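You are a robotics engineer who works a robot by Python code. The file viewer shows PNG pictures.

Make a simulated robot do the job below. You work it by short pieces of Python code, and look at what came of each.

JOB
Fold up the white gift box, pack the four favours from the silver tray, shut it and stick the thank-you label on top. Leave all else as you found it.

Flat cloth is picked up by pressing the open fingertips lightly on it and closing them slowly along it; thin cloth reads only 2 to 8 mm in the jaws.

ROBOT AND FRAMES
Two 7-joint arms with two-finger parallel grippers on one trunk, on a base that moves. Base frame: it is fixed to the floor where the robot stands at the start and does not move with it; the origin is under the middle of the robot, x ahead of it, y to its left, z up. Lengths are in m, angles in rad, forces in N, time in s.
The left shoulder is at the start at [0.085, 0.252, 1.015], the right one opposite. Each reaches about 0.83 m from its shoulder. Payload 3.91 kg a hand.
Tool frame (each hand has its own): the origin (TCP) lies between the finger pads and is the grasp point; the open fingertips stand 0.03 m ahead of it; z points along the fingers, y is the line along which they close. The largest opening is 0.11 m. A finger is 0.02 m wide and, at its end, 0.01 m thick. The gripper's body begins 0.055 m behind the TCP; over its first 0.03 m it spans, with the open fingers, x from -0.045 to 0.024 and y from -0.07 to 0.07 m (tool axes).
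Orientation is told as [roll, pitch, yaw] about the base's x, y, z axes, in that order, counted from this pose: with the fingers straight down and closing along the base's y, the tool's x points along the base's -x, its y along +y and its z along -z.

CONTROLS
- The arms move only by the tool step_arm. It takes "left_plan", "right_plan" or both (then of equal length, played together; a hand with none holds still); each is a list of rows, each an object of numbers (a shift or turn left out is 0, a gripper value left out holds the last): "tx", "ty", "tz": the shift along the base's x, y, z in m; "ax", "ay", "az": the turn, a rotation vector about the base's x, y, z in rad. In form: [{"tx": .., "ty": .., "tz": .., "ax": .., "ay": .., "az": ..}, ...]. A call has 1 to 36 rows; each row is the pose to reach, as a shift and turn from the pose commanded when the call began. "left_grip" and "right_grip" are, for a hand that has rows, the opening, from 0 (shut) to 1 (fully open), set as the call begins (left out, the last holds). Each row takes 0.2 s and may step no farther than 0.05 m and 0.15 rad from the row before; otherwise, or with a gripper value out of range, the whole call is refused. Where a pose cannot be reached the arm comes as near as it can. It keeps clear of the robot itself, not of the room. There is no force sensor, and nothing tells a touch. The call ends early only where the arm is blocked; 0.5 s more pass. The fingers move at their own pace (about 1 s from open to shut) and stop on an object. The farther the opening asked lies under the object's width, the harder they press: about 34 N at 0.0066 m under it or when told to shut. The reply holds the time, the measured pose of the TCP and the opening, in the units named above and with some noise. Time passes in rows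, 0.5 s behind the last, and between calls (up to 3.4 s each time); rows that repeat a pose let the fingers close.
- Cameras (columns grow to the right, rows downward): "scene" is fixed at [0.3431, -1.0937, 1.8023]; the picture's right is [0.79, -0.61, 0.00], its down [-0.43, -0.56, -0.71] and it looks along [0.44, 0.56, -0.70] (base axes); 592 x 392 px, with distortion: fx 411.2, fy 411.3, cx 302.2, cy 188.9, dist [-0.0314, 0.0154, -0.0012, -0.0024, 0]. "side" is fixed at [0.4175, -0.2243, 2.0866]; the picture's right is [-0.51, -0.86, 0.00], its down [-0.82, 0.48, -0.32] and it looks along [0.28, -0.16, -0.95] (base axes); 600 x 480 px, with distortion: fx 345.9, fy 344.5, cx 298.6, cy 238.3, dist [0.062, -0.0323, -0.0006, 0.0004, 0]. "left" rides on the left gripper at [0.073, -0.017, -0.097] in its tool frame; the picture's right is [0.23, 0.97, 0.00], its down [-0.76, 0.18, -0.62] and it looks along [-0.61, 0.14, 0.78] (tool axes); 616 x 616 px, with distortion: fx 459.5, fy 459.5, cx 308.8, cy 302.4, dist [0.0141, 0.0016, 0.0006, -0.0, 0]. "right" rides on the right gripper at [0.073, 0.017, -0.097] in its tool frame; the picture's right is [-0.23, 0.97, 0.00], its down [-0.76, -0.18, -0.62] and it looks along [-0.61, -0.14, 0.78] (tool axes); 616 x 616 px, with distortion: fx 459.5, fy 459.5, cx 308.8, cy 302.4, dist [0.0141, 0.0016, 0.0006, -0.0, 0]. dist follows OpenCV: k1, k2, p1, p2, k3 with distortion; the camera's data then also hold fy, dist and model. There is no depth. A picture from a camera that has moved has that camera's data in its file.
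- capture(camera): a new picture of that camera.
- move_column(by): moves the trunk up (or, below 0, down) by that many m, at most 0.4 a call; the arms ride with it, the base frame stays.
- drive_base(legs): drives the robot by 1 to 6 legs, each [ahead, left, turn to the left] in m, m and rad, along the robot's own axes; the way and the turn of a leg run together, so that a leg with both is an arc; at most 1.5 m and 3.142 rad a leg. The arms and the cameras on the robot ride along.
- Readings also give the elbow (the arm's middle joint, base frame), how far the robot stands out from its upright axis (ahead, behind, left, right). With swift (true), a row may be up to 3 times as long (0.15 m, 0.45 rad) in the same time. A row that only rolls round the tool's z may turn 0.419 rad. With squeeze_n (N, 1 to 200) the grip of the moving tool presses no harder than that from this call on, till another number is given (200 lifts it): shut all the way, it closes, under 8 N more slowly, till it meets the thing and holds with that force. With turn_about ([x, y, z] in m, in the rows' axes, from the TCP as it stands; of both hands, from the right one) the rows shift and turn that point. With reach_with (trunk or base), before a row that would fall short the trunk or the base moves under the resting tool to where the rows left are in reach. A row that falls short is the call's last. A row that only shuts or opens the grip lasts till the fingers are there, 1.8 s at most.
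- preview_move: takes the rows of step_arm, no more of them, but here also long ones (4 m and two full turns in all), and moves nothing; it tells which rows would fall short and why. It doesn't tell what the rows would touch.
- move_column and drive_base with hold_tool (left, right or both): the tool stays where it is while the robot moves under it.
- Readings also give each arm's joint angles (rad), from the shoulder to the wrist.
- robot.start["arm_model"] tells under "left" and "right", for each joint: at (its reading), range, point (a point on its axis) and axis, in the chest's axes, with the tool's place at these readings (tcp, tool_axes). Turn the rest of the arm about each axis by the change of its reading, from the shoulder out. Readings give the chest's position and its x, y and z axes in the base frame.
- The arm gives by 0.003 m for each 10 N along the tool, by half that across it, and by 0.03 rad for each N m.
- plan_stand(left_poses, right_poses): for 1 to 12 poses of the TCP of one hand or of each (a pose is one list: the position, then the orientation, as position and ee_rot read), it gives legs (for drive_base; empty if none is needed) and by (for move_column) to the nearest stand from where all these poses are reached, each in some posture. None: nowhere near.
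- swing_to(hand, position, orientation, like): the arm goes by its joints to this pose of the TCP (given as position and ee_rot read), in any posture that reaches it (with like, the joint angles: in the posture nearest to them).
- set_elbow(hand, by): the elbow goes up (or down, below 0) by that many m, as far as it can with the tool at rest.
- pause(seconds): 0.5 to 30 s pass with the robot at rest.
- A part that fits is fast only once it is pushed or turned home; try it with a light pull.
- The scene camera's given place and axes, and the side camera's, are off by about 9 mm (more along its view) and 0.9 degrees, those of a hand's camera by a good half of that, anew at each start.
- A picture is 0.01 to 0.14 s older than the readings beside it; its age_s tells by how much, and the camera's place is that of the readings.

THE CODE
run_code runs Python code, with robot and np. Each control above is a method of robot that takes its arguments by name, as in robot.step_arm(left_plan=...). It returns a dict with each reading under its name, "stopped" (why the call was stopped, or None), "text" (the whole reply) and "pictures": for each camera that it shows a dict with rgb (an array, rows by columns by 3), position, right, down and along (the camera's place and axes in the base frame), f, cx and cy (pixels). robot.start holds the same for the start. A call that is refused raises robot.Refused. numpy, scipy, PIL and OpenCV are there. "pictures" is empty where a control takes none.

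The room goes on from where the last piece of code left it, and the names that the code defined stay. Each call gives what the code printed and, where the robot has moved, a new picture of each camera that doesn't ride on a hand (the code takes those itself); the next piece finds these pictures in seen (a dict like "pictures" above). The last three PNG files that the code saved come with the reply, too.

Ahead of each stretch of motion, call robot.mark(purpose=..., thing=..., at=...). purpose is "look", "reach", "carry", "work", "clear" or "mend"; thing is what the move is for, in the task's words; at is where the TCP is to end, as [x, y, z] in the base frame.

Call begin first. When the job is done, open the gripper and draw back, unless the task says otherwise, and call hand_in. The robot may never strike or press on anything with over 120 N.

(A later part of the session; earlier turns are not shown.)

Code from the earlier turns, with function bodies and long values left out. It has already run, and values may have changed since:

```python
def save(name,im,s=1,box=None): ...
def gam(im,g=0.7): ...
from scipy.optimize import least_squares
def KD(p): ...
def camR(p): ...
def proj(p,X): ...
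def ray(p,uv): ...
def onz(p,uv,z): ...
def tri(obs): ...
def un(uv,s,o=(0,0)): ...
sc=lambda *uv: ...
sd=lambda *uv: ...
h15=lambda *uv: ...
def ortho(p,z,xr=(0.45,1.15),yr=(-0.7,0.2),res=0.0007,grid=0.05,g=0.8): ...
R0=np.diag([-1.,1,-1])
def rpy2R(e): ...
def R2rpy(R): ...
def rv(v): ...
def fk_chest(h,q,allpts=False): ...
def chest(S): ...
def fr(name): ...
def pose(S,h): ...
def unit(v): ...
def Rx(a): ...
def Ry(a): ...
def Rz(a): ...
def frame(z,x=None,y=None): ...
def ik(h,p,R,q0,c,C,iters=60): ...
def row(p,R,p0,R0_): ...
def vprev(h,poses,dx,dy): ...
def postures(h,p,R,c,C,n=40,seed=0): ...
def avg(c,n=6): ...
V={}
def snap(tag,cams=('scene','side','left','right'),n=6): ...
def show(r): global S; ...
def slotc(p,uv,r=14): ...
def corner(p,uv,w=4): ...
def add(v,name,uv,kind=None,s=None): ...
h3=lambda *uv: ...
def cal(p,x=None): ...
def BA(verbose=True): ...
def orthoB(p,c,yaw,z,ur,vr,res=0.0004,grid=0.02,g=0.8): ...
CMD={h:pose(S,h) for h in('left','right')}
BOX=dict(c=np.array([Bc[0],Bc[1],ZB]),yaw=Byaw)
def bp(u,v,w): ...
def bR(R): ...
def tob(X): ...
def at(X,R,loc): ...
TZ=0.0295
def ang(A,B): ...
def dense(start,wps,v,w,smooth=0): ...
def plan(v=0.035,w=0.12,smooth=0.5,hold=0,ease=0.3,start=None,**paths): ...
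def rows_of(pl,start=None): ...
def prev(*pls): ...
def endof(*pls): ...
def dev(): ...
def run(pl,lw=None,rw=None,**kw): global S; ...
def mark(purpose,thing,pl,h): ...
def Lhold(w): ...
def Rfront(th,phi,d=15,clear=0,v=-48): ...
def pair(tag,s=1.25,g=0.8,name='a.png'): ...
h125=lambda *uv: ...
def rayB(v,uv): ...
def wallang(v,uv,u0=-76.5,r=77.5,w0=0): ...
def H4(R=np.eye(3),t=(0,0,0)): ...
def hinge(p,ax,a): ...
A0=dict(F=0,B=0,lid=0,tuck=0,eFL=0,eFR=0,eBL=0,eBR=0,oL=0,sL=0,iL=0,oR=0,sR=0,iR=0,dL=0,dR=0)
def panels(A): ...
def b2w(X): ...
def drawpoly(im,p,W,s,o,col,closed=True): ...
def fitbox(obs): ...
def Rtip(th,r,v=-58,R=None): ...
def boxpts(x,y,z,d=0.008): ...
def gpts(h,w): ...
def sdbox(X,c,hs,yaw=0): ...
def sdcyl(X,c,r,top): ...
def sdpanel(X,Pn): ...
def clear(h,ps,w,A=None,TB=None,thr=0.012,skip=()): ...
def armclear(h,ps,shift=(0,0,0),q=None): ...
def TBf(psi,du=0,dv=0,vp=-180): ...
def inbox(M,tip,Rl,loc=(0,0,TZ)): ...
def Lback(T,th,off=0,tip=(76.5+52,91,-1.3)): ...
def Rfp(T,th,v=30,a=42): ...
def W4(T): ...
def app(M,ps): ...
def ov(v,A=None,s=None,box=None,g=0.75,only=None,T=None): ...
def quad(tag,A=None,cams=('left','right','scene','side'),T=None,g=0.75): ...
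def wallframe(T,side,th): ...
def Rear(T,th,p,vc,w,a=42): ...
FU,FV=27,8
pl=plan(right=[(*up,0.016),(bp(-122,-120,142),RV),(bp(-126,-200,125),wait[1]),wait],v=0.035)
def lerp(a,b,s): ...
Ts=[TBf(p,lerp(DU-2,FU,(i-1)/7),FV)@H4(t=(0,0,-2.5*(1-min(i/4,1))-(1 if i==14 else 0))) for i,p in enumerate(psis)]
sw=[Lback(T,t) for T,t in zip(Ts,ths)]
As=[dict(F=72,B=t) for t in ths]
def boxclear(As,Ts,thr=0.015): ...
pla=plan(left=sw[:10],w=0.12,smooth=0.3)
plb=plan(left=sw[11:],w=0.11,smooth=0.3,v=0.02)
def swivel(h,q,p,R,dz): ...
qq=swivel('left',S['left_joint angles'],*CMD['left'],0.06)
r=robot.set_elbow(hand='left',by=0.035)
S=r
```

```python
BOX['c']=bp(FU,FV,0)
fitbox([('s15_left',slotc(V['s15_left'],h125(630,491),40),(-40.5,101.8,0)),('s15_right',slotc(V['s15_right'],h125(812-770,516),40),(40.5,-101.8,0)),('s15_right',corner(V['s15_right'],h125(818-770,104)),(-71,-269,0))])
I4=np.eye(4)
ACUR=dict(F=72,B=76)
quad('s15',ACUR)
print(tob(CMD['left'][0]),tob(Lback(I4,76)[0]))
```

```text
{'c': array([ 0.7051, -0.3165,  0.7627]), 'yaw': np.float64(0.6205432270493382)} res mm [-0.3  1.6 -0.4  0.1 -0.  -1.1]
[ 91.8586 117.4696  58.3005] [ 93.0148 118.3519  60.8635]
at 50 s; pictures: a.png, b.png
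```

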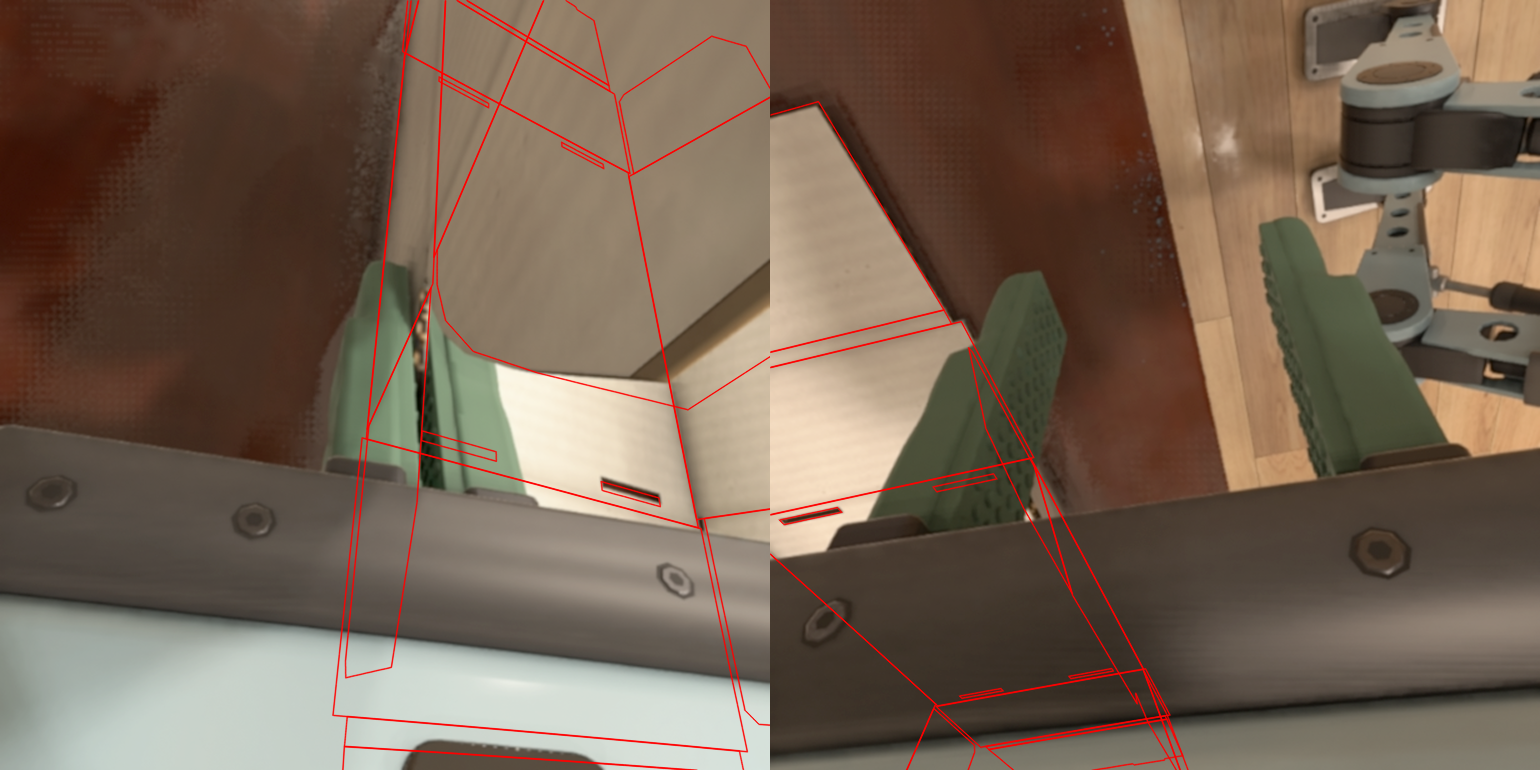

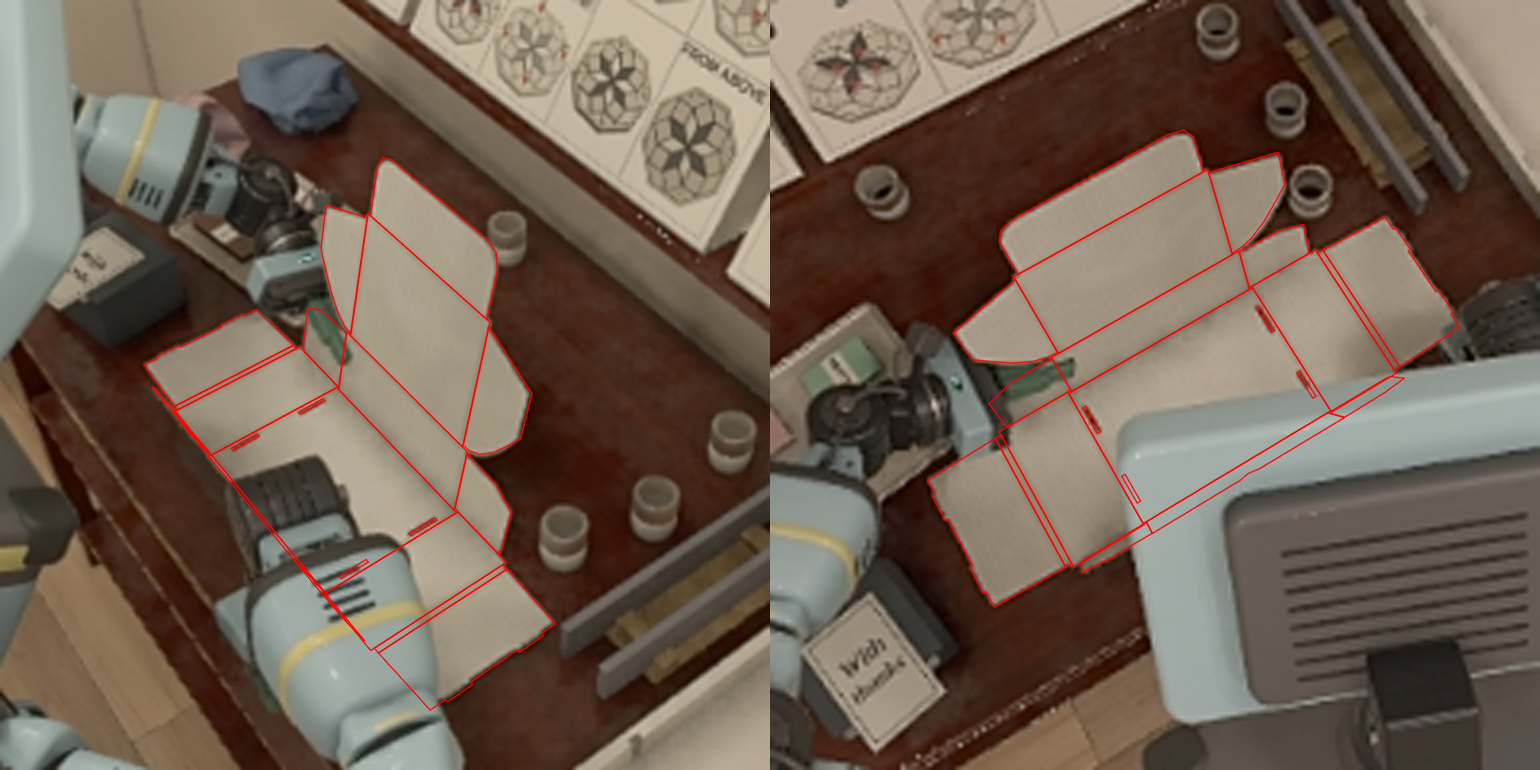

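```python
def earA(side,th,p,vc,w,a=42):
    return Rear(I4,th,p,vc,w,a)
W1=66
e1=[earA('R',93,-50,-172,W1,48),earA('R',92,-42,-160,W1,44),earA('R',90,-10,-157,W1),earA('R',85,18,-146,W1),earA('R',80,42,-124,W1),earA('R',78,52,-102,W1),earA('R',78,50,-86,W1)]
pe1=plan(right=e1,v=0.016,smooth=0.4)
pe2=plan(right=[earA('R',78,42.5,-66,45)],v=0.007,start=endof(pe1))
clear('right',pe1['right'],W1*0.001,ACUR,skip=('eFR',)); clear('right',pe2['right'][-1:],0.045,dict(F=78,B=76,eFR=140))
prev(pe1,pe2)
```

```text
right close: f+-F 7@12
right close: f--eFR 0@0, f+-F 3@0
rows [14, 4] -> every row is in reach
at 50 s; pictures: scene, side
```

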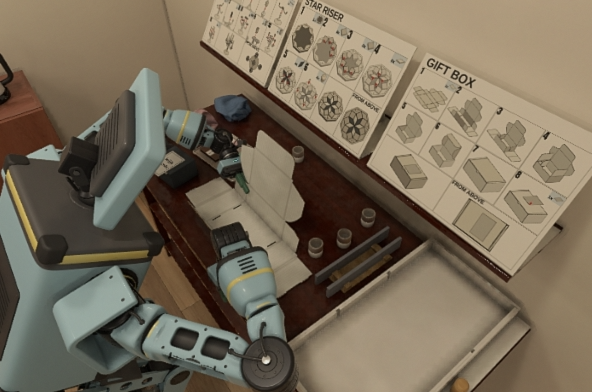

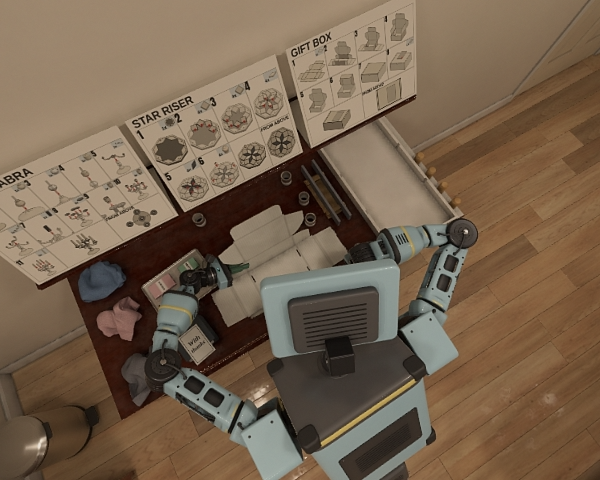

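```python
mark('work','fold the front right ear of the gift box',pe2,'right')
run(pe1,rw=W1*0.001)
run(pe2,rw=0.045)
snap('s16'); quad('s16',dict(F=78,B=76,eFR=140))
```

```text
EXTRA ["right joints allow a turn about the tool's z of: [2.967, -2.967]"]
t 53.5 chest [ 0.277  -0.3035  1.0261]
  left box [ 91.8 117.2  60.3] dev mm [-0.  -0.3  2. ] rot [-0.002  0.001 -0.006] w 0.0024 q [ 2.28  0.63 -2.13  1.36  0.09  0.92 -1.64] el [0.58 0.13 1.03]
  right box [-75.7 -87.5  74.5] dev mm [-0.9 -1.5  1. ] rot [ 0.001 -0.001  0.   ] w 0.0661 q [ 2.26  0.58 -1.63  2.24  1.41 -1.53  0.08] el [ 0.59 -0.71  1.04]
EXTRA ["right joints allow a turn about the tool's z of: [2.967, -3.142]"]
t 54.5 chest [ 0.277  -0.3034  1.0261]
  left box [ 91.8 117.3  60.3] dev mm [-0.  -0.2  2. ] rot [-0.004 -0.001 -0.004] w 0.0024 q [ 2.28  0.63 -2.13  1.36  0.09  0.92 -1.64] el [0.58 0.13 1.03]
  right box [-72.4 -67.1  76. ] dev mm [-0.6 -1.1  1.9] rot [-0.001 -0.001  0.   ] w 0.0451 q [ 2.26  0.52 -1.62  2.2   1.41 -1.54  0.11] el [ 0.59 -0.7   1.04]
at 55 s; pictures: scene, side, a.png, b.png
```

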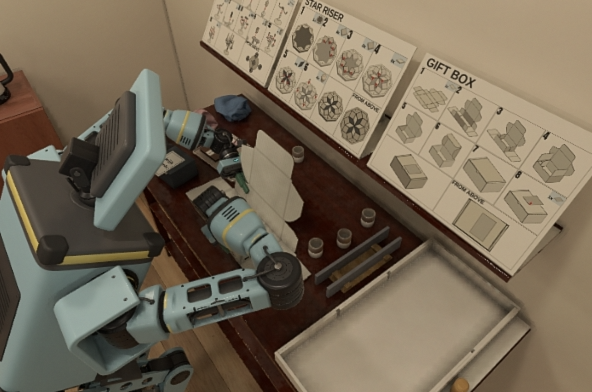

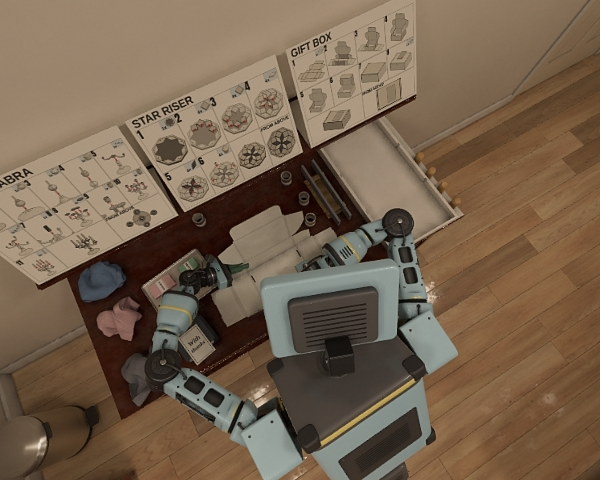

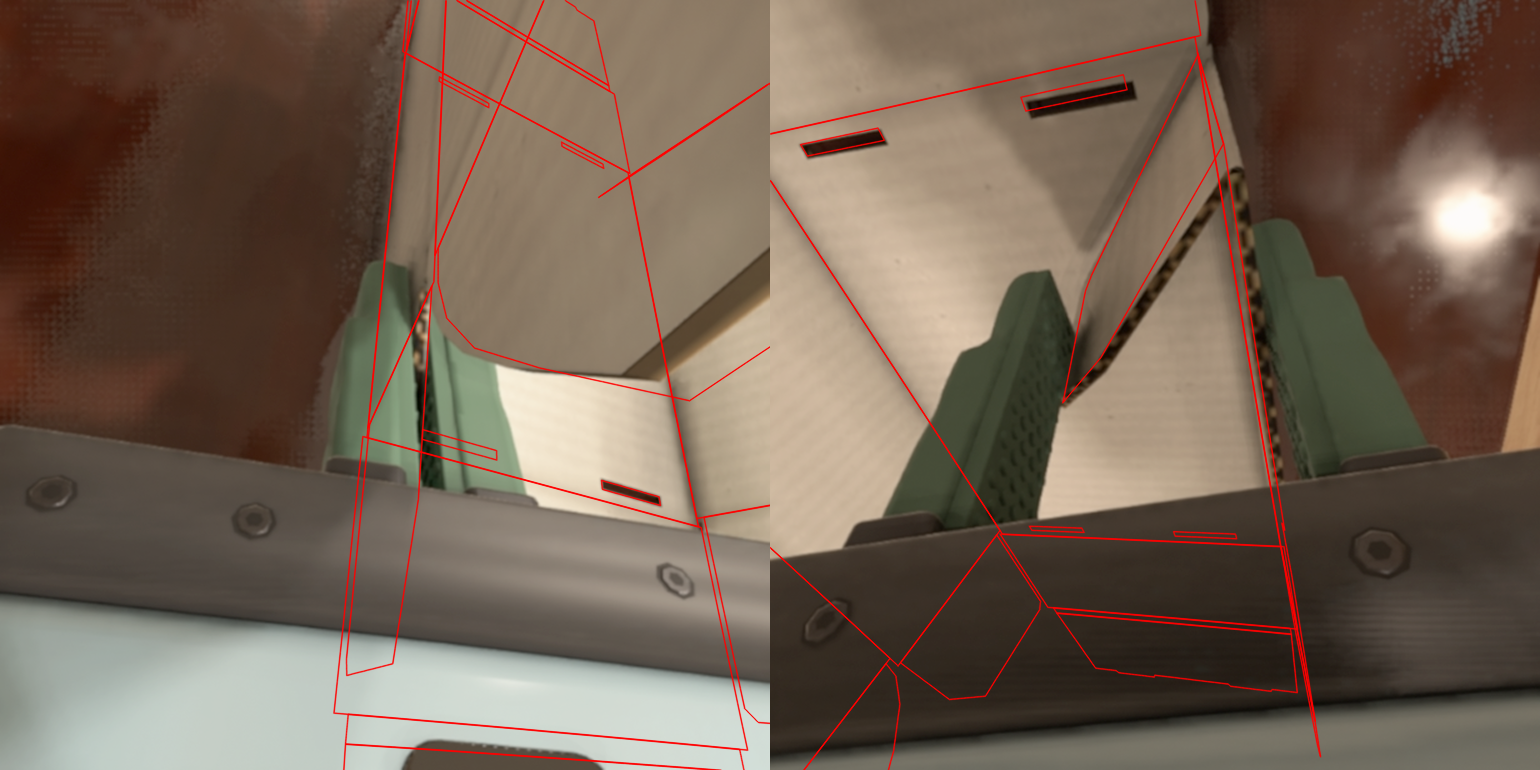

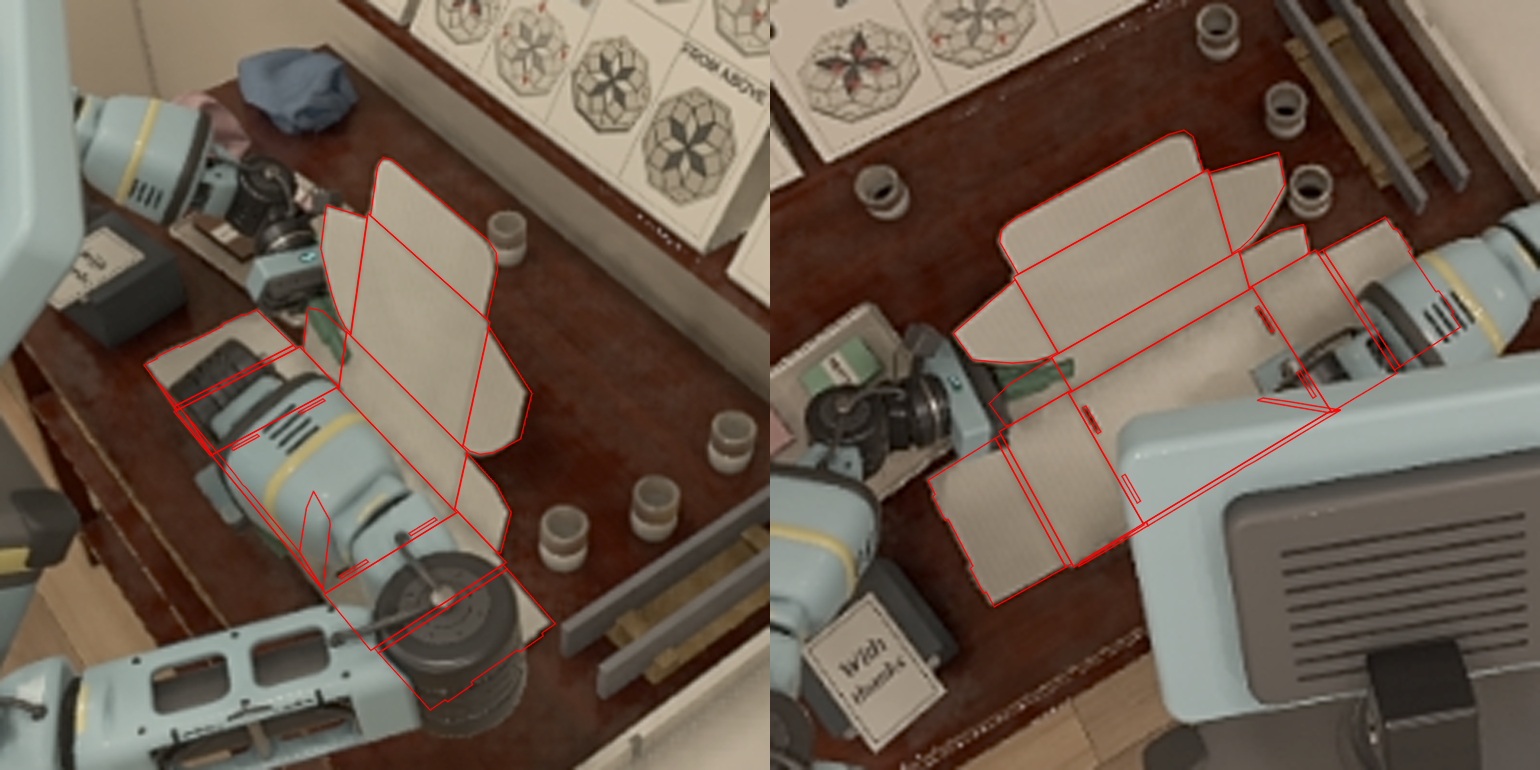

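```python
pe3=plan(right=[earA('R',78,17.7,-62,20)],v=0.005)
mark('work','fold the front right ear of the gift box',pe3,'right')
run(pe3,rw=0.020,squeeze_n=10)
snap('s17',('right','left')); quad('s17',dict(F=78,B=76,eFR=160),('left','right'))
```

```text
EXTRA ["right joints allow a turn about the tool's z of: [2.967, -3.142]"]
t 55.6 chest [ 0.2771 -0.3034  1.0261]
  left box [ 91.8 117.2  60.3] dev mm [-0.  -0.3  2. ] rot [-0.001  0.    -0.002] w 0.0024 q [ 2.28  0.63 -2.13  1.36  0.09  0.92 -1.64] el [0.58 0.13 1.03]
  right box [-83.  -62.4  71.2] dev mm [ 0.8 -0.4 -0.3] rot [ 0.    -0.003  0.004] w 0.0314 q [ 2.25  0.5  -1.62  2.22  1.4  -1.55  0.15] el [ 0.6  -0.69  1.03]
at 56 s; pictures: scene, side, a.png
```

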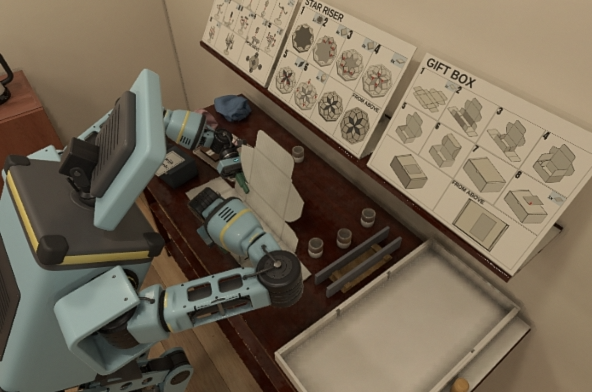

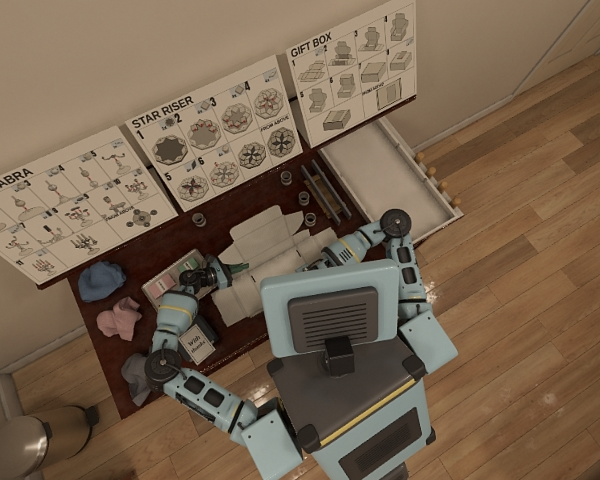

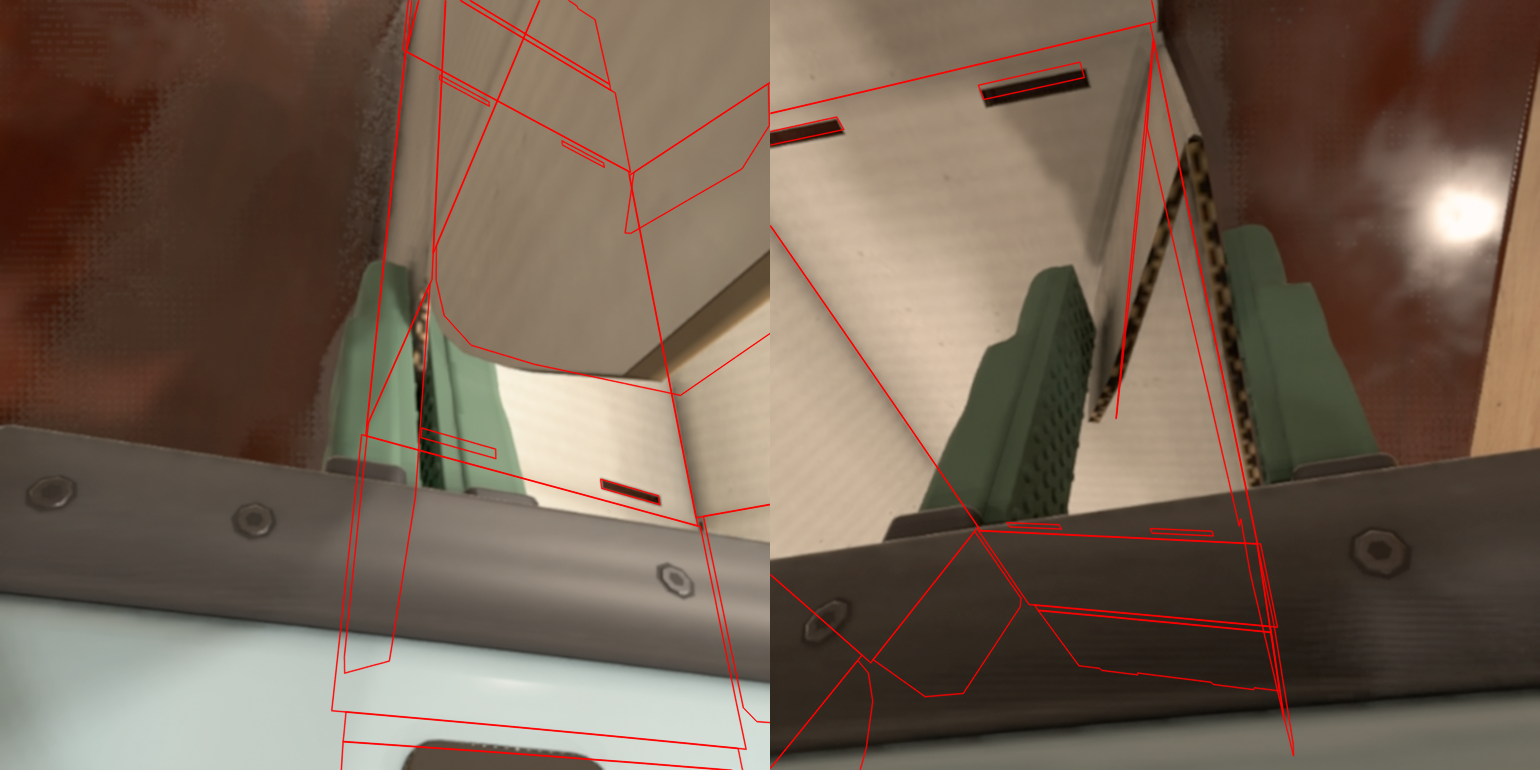

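```python
r=robot.capture(camera='right'); print(r['text'],r['taken'])
snap('s18',('right','left')); quad('s18',dict(F=78,B=76,eFR=160),('left','right'))
```

```text
taken
at 56 s; pictures: a.png
```

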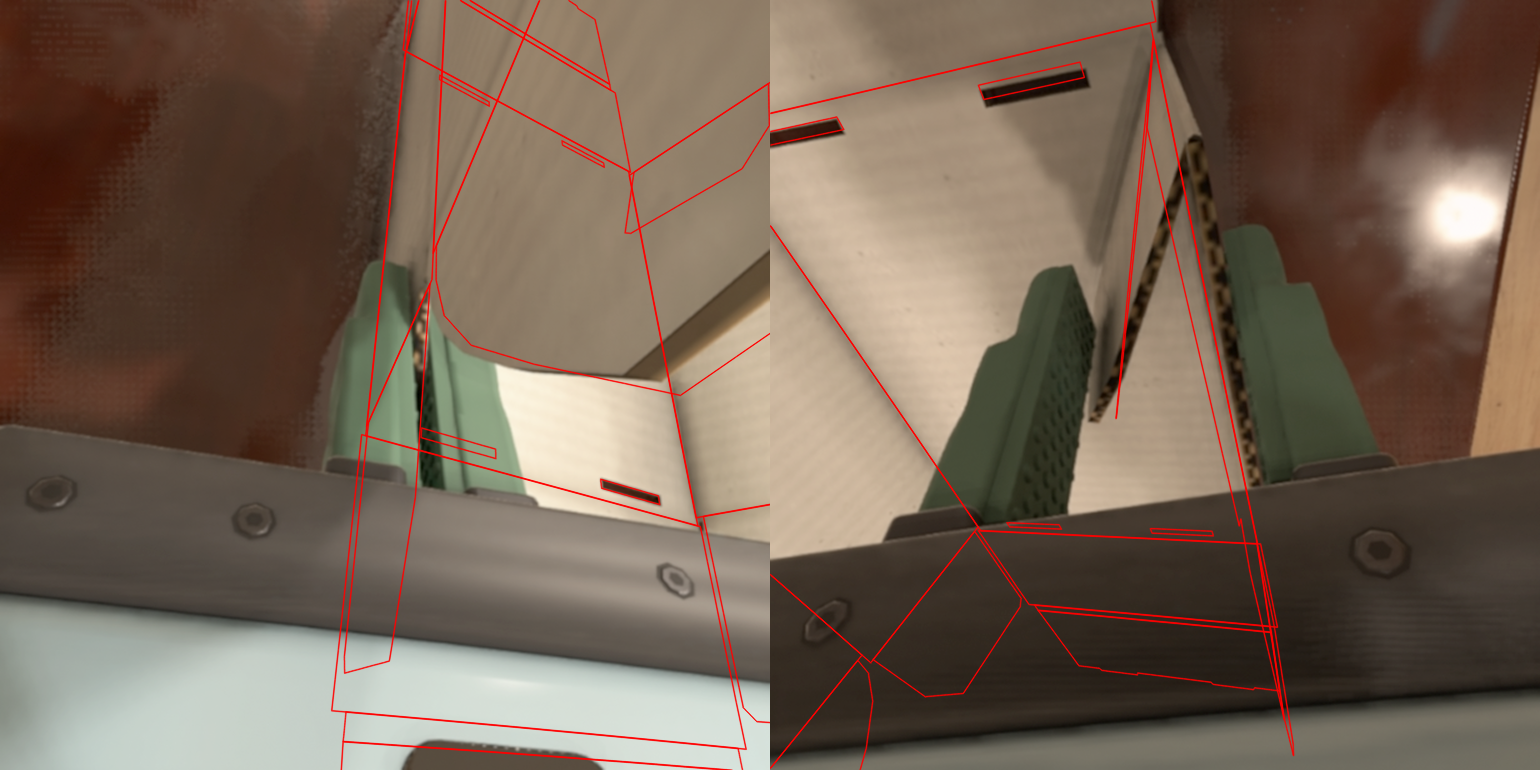

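```python
def PM(A,n):
    A={**A0,**A}; s=1 if n.endswith('L') else -1; sn=n[-1]
    MF=hinge((-76.5,0,0),(0,1,0),A['F']); MB=hinge((76.5,0,0),(0,-1,0),A['B']); ML=MB@hinge((154.5,0,0),(0,-1,0),A['lid'])
    if n=='base': return np.eye(4)
    if n=='F': return MF
    if n=='B': return MB
    if n=='lid': return ML
    if n=='tuck': return ML@hinge((304,0,0),(0,-1,0),A['tuck'])
    if n[0]=='e': return (MF if n[1]=='F' else MB)@hinge((0,105*s,0),(s,0,0),A[n])
    if n[0]=='d': return ML@hinge((0,97.5*s,0),(s,0,0),A[n])
    M=hinge((0,108.5*s,0),(s,0,0),A['o'+sn])
    if n[0]=='o': return M
    M=M@hinge((0,186.5*s,0),(s,0,0),A['s'+sn])
    return M if n[0]=='s' else M@hinge((0,193*s,0),(s,0,0),A['i'+sn])
def PX(A,n,X): return (PM(A,n)@np.r_[X,1])[:3]
def fit(obs,A,free,pose_=True,T=None,prior=0.02):
    A=dict(A); x0=np.array([0,0,0]+[{**A0,**A}[k] for k in free],float)
    def res(x):
        B={**A,**dict(zip(free,x[3:]))}; M=H4(Rz(x[2]),(x[0],x[1],0)) if pose_ else np.eye(4); out=[]
        if T is not None: M=M@T
        for o in obs:
            v,uv,n=o[:3]; p=cal(V[v]); W=[b2w((M@PM(B,n)@np.r_[X,1])[:3]) for X in o[3:]]
            k=np.linalg.norm(W[0]-p['position'])/p['f']*1000; wt=0.5 if p['cam'] in('scene','side') else 1
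            if len(W)==1: out+=list((proj(p,W[0])[0]-uv)*k*wt)
            else:
                nn=unit(np.cross(W[0]-p['position'],W[1]-p['position'])); out.append(ray(p,uv)[0]@nn*k*p['f']*wt)
        return np.r_[out,(x-x0)*prior]
    s=least_squares(res,x0); x=s.x
    if pose_: BOX['c']=bp(x[0],x[1],0); BOX['yaw']+=x[2]
    A.update({k:round(float(v),1) for k,v in zip(free,x[3:])}); print('pose d',x[:3].round(1),A,'res',s.fun[:-len(x)].round(1))
    return A
R_=lambda x,y:h125(x-770,y)
v='s18_right'
A=fit([(v,slotc(V[v],R_(1035,88),70),'base',(-40.5,-101.8,0)),(v,R_(1097,421),'eFR',(-137,-178,-1.15)),(v,R_(1180,185),'eFR',(-153,-105,-1.15),(-150,-152,-1.15)),(v,R_(1135,315),'eFR',(-153,-105,-1.15),(-150,-152,-1.15)),
  (v,R_(1200,165),'F',(-154,-105,-1.15),(-154,0,-1.15)),(v,R_(1255,480),'F',(-154,-105,-1.15),(-154,0,-1.15)),('s18_left',slotc(V['s18_left'],h125(630,491),40),'base',(-40.5,101.8,0))],dict(F=78,B=76,eFR=150),['F','eFR'])
```

```text
pose d [-0.6  1.1 -0.6] {'F': 74.6, 'B': 76, 'eFR': 153.6} res [ 0.2 -0.5  0.2 -0.1 -1.6 -0.1  0.9  0.5 -0.8  1.2]
at 56 s; pictures: none, as the robot has not moved
```

```python
def tipcorners(w=0.0): return np.array([[x,y,z] for x in(-.0095,.0095) for y in(-w/2-.009,w/2+.009) for z in (TZ-0.002,)])
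def poke(Xb,mb,Rl,w=0.0,gap=0.0):
    mb=unit(mb); C=(tipcorners(w)-[0,0,TZ])@Rl.T*1000; off=-(C@mb).min()
    return at(bp(*(np.array(Xb)+mb*(off+gap))),bR(Rl),(0,0,TZ))
def earpoke(n,th,phi,Rl,rho=56,a=48,gap=0):
    s=1 if n[-1]=='L' else -1; f=-1 if n[1]=='F' else 1
    M=PM({n[1]:th,n:phi},n); X=(M@[f*(76.5+a),s*(105+rho),-2.3,1])[:3]
    return poke(X,-M[:3,2],Rl,0,gap)
def RpokeR(tilt,az): return Rz(az)@Rx(tilt)@Rz(90)@R0
rel=plan(right=[earA('R',77,50,-80,W1),earA('R',78,52,-104,W1),earA('R',80,52,-128,W1),earA('R',84,55,-150,W1,55)],v=0.018)
def tp(u,v,w,Rl): return at(bp(u,v,w),bR(Rl),(0,0,TZ))
e2=[tp(20,-190,85,RpokeR(30,0)),tp(85,-190,90,RpokeR(45,0)),tp(116,-180,84,RpokeR(45,0)),(*tp(114,-157,54,RpokeR(45,0)),0.018)]
pe4=plan(right=e2,start=endof(rel),smooth=0.4)
phs=[10,30,50,70,90,110,125,138,149]
e3=[earpoke('eBR',76,ph,RpokeR(45,-np.interp(ph,[0,60,149],[0,10,50])),rho=np.interp(ph,[0,149],[52,54])) for ph in phs]
pe5=plan(right=e3,start=endof(rel,pe4),v=0.018,smooth=0.3)
AA=dict(F=72,B=76,eFR=80)
clear('right',pe4['right'],0.0,AA,thr=0.02)
clear('right',e3,0.0,[{**AA,'eBR':ph} for ph in phs],thr=0.015)
armclear('right',rel['right']+pe4['right']+pe5['right'])
prev(rel,pe4,pe5)
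```

```text
right close: f+-eBR 7@10, f--cup1 16@10, body-dR 18@10, f+-cup1 19@10, cam-rack 20@10
right close: f+-eBR 1@0, f--eBR 1@8, cam-rack 11@0, cam-eFR 13@8, f--cup1 14@0
right arm: {} maxerr 0.0002
    0 [ 2.26  0.53 -1.63  2.24  1.4  -1.55  0.13] el [ 0.6  -0.7   1.04] wr [ 0.58 -0.39  1.02]
    5 [ 2.28  0.77 -1.6   2.22  1.55 -1.55 -0.13] el [ 0.55 -0.77  1.04] wr [ 0.62 -0.47  1.04]
    10 [ 2.13  1.   -1.43  1.86  1.9  -1.29 -0.75] el [ 0.5  -0.82  1.01] wr [ 0.72 -0.61  1.04]
    16 [ 1.98  0.79 -1.37  1.38  2.11 -1.19 -1.12] el [ 0.55 -0.77  0.97] wr [ 0.82 -0.63  0.97]
    21 [ 1.99  1.   -1.44  1.86  1.91 -0.89 -0.65] el [ 0.5  -0.82  0.98] wr [ 0.72 -0.61  0.97]
    27 [ 2.04  0.79 -1.55  2.15  0.89 -0.97  0.84] el [ 0.55 -0.77  0.98] wr [ 0.64 -0.48  0.97]
rows [6, 11, 11] -> every row is in reach
at 56 s; pictures: scene, side
```

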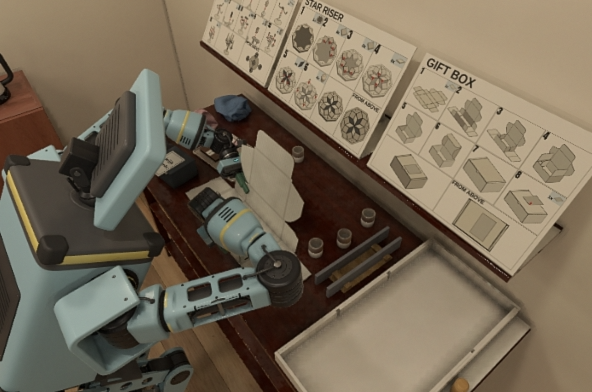

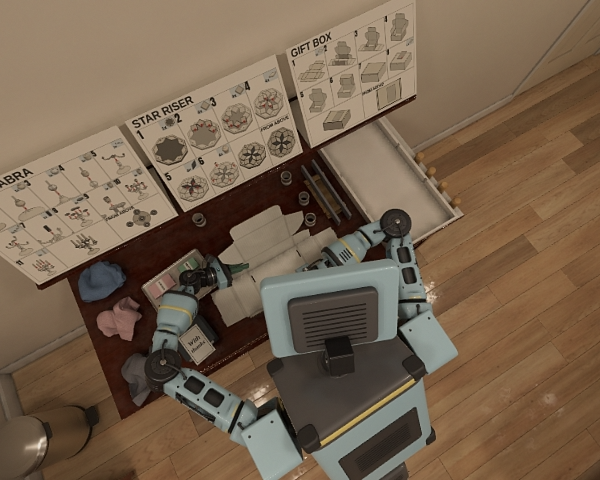

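```python
e2=[tp(20,-190,85,RpokeR(30,0)),tp(85,-195,92,RpokeR(41,0)),tp(116,-184,86,RpokeR(41,0)),(*tp(114,-160,56,RpokeR(41,0)),0.018)]
pe4=plan(right=e2,start=endof(rel),smooth=0.4)
e3=[earpoke('eBR',76,ph,RpokeR(np.interp(ph,[30,110],[41,45]),-np.interp(ph,[0,60,149],[0,10,50])),rho=54,a=50) for ph in phs]
pe5=plan(right=e3,start=endof(rel,pe4),v=0.018,smooth=0.3)
clear('right',pe4['right'],0.0,AA,thr=0.025)
clear('right',e3,0.0,[{**AA,'eBR':ph} for ph in phs],thr=0.025)
mark('clear','front right ear of the gift box',rel,'right')
run(rel,rw=0.066,squeeze_n=200)
snap('s19',('right',),3)
mark('reach','back right ear of the gift box',pe4,'right')
run(pe4,rw=0.0)
snap('s20'); quad('s20',AA)
save('c.png',ov('s19_right',AA))
```

```text
right close: f+-eBR 10@10, body-dR 14@10, f--cup1 18@10, f+-cup1 20@10, f--eBR 20@10
right close: f+-eBR 0@0, f--eBR 1@8, cam-eFR 14@8, f--cup1 15@0, body-dR 16@0, body-eFR 21@6, f+-eFR 23@5, cam-rack 24@0, f--B 25@8
EXTRA ["right joints allow a turn about the tool's z of: [3.142, -2.793]"]
t 57.4 chest [ 0.2757 -0.3043  1.0278]
  left box [ 91.2 117.1  60.3] dev mm [-0.  -0.3  2. ] rot [-0.001  0.    -0.001] w 0.0024 q [ 2.27  0.63 -2.13  1.36  0.09  0.92 -1.64] el [0.58 0.12 1.03]
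  right box [ -63.4 -149.6   87.8] dev mm [0.1 0.4 1.5] rot [0.004 0.002 0.007] w 0.066 q [ 2.27  0.77 -1.59  2.21  1.54 -1.55 -0.14] el [ 0.55 -0.77  1.04]
EXTRA ["right joints allow a turn about the tool's z of: [4.363, -1.92]"]
t 60.2 chest [ 0.2791 -0.3028  1.0231]
  left box [ 91.2 117.   60.3] dev mm [-0.  -0.4  2. ] rot [-0.001  0.001 -0.001] w 0.0024 q [ 2.28  0.63 -2.13  1.37  0.09  0.92 -1.63] el [0.58 0.13 1.03]
  right box [ 110.7 -176.2   77.8] dev mm [-3.3  3.2 -0.5] rot [ 0.    -0.004  0.002] w 0.0 q [ 2.01  0.78 -1.39  1.4   2.05 -1.22 -1.07] el [ 0.55 -0.77  0.98]
at 60 s; pictures: scene, side, a.png, b.png, c.png
```

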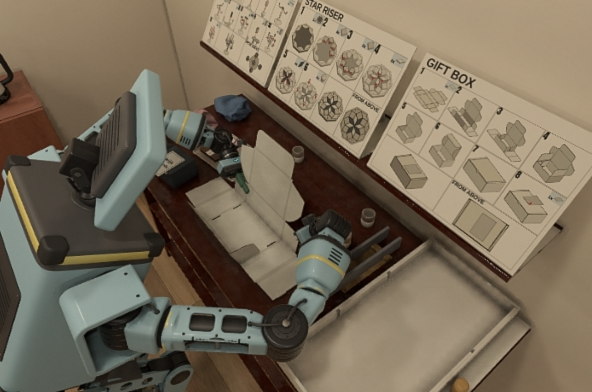

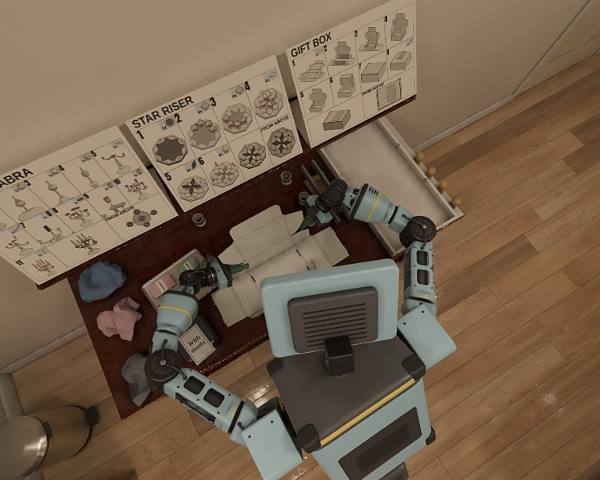

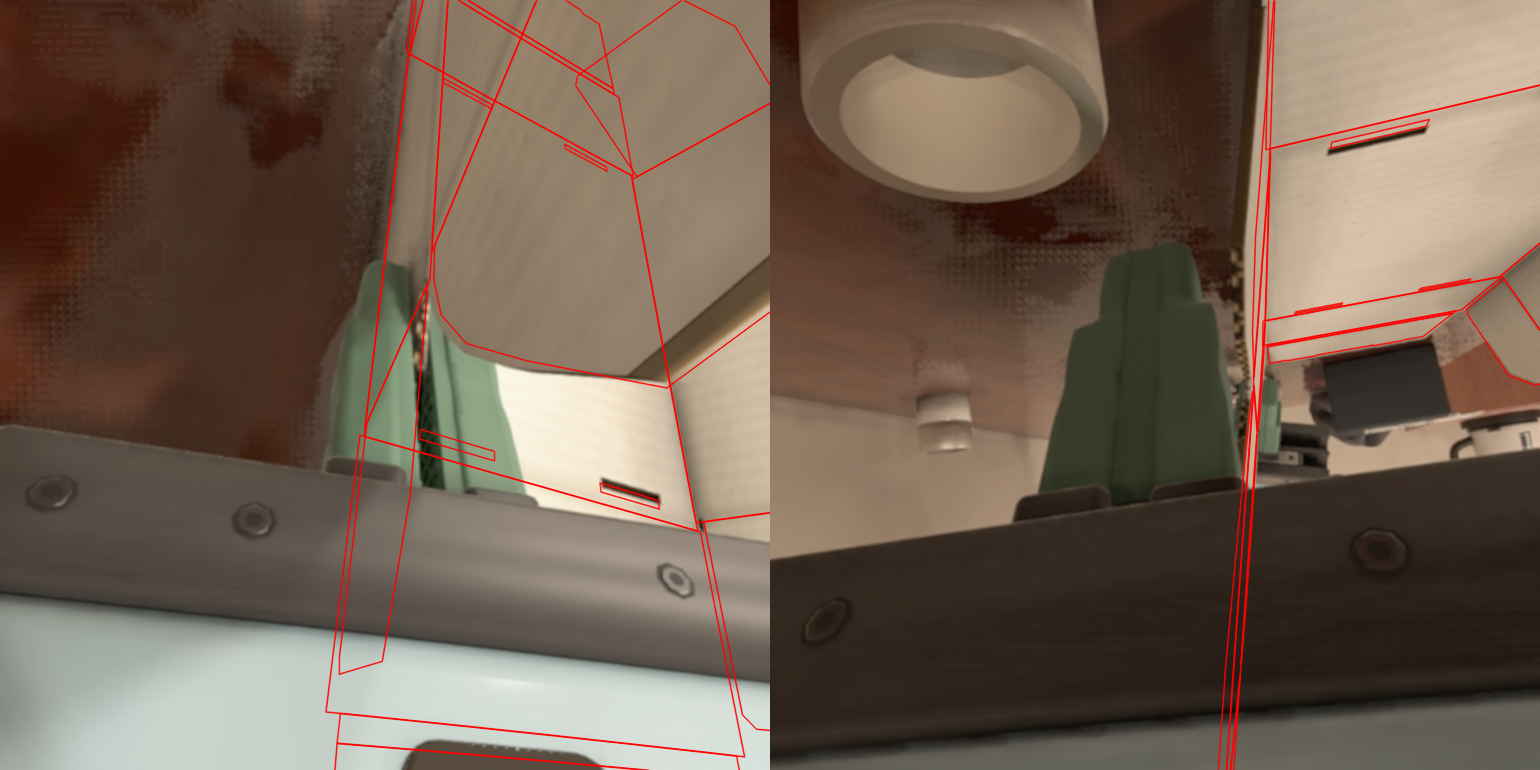

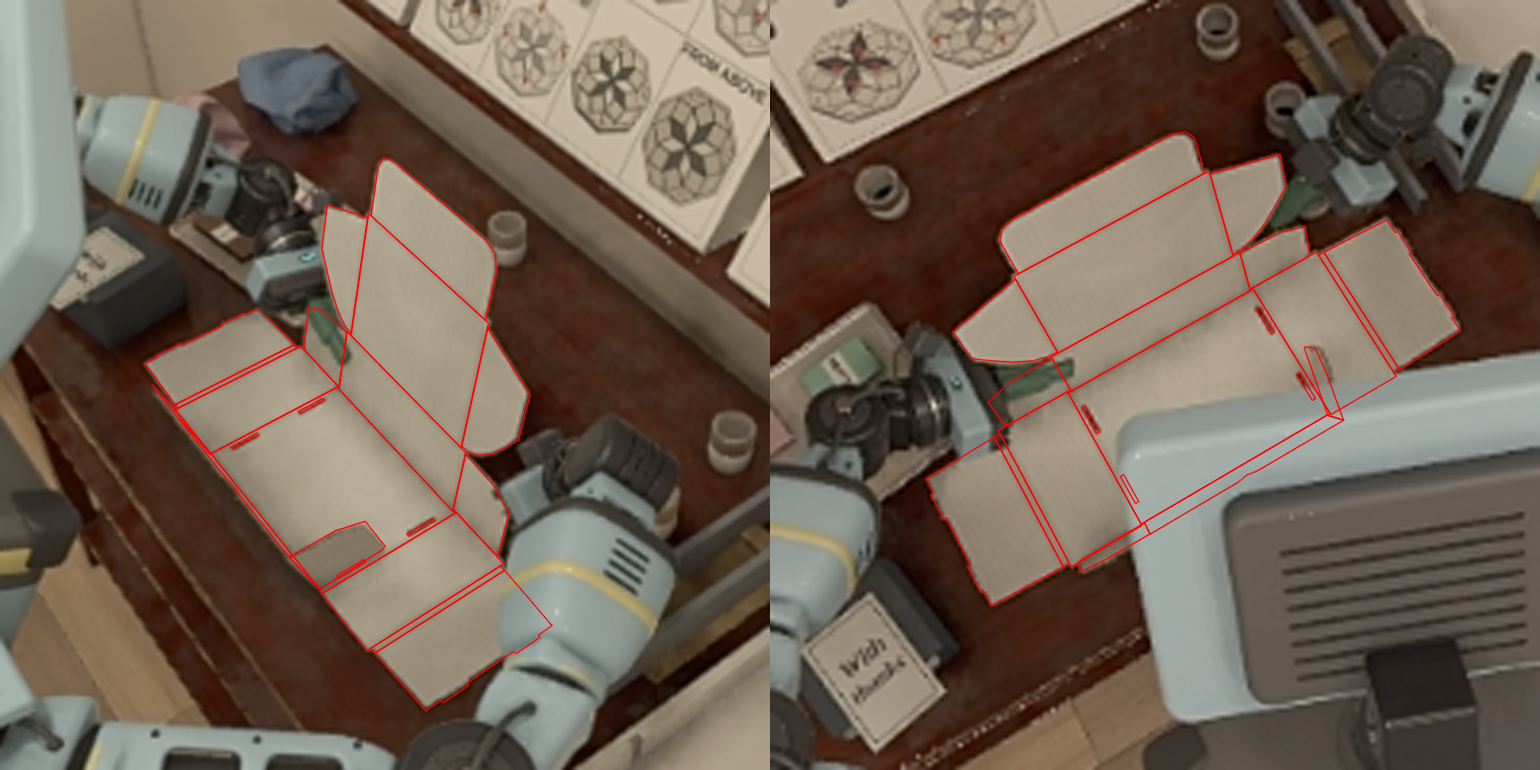

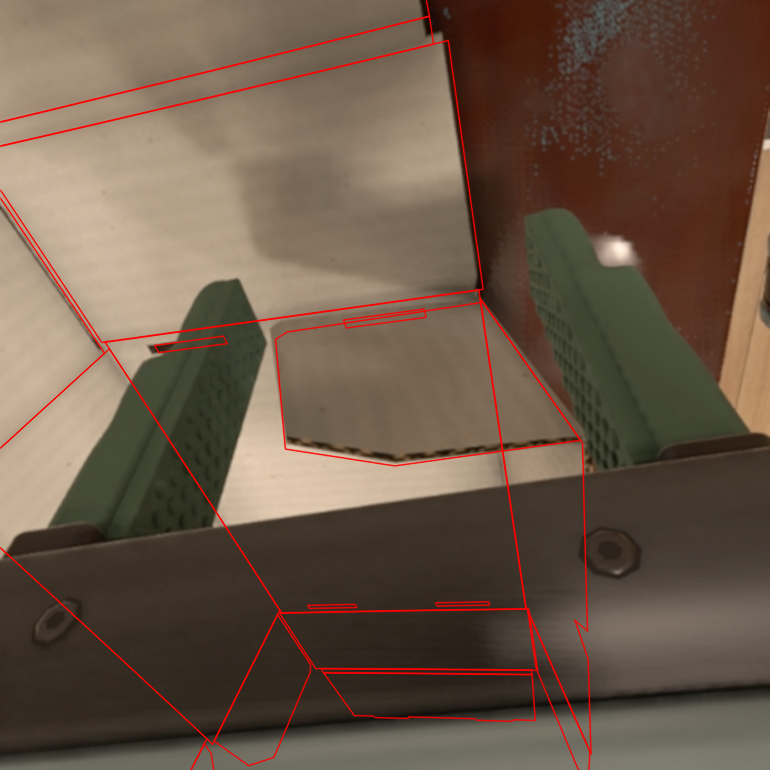

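```python
phs=[10,30,50,70,90,110,125,138,148]
e3=[earpoke('eBR',76,ph,RpokeR(np.interp(ph,[30,110],[41,45]),-np.interp(ph,[0,60,149],[0,10,50])),rho=54,a=50) for ph in phs]
pe5=plan(right=e3,v=0.018,smooth=0.3)
mark('work','fold the back right ear of the gift box',pe5,'right')
run(pe5)
snap('s21'); quad('s21',{**AA,'eFR':78,'eBR':148})
```

```text
EXTRA ["right joints allow a turn about the tool's z of: [3.316, -4.887]"]
t 62.8 chest [ 0.2779 -0.3043  1.024 ]
  left box [ 91.  116.9  60.2] dev mm [-0.2 -0.5  1.9] rot [-0.     0.005 -0.   ] w 0.0024 q [ 2.28  0.63 -2.13  1.37  0.09  0.92 -1.63] el [0.58 0.13 1.02]
  right box [ 39.8 -76.9  78.4] dev mm [ 0.6 -0.4  0.7] rot [-0.    -0.002 -0.   ] w 0.0 q [ 2.02  0.8  -1.51  2.15  0.91 -0.98  0.81] el [ 0.55 -0.77  0.97]
at 63 s; pictures: scene, side, a.png, b.png
```

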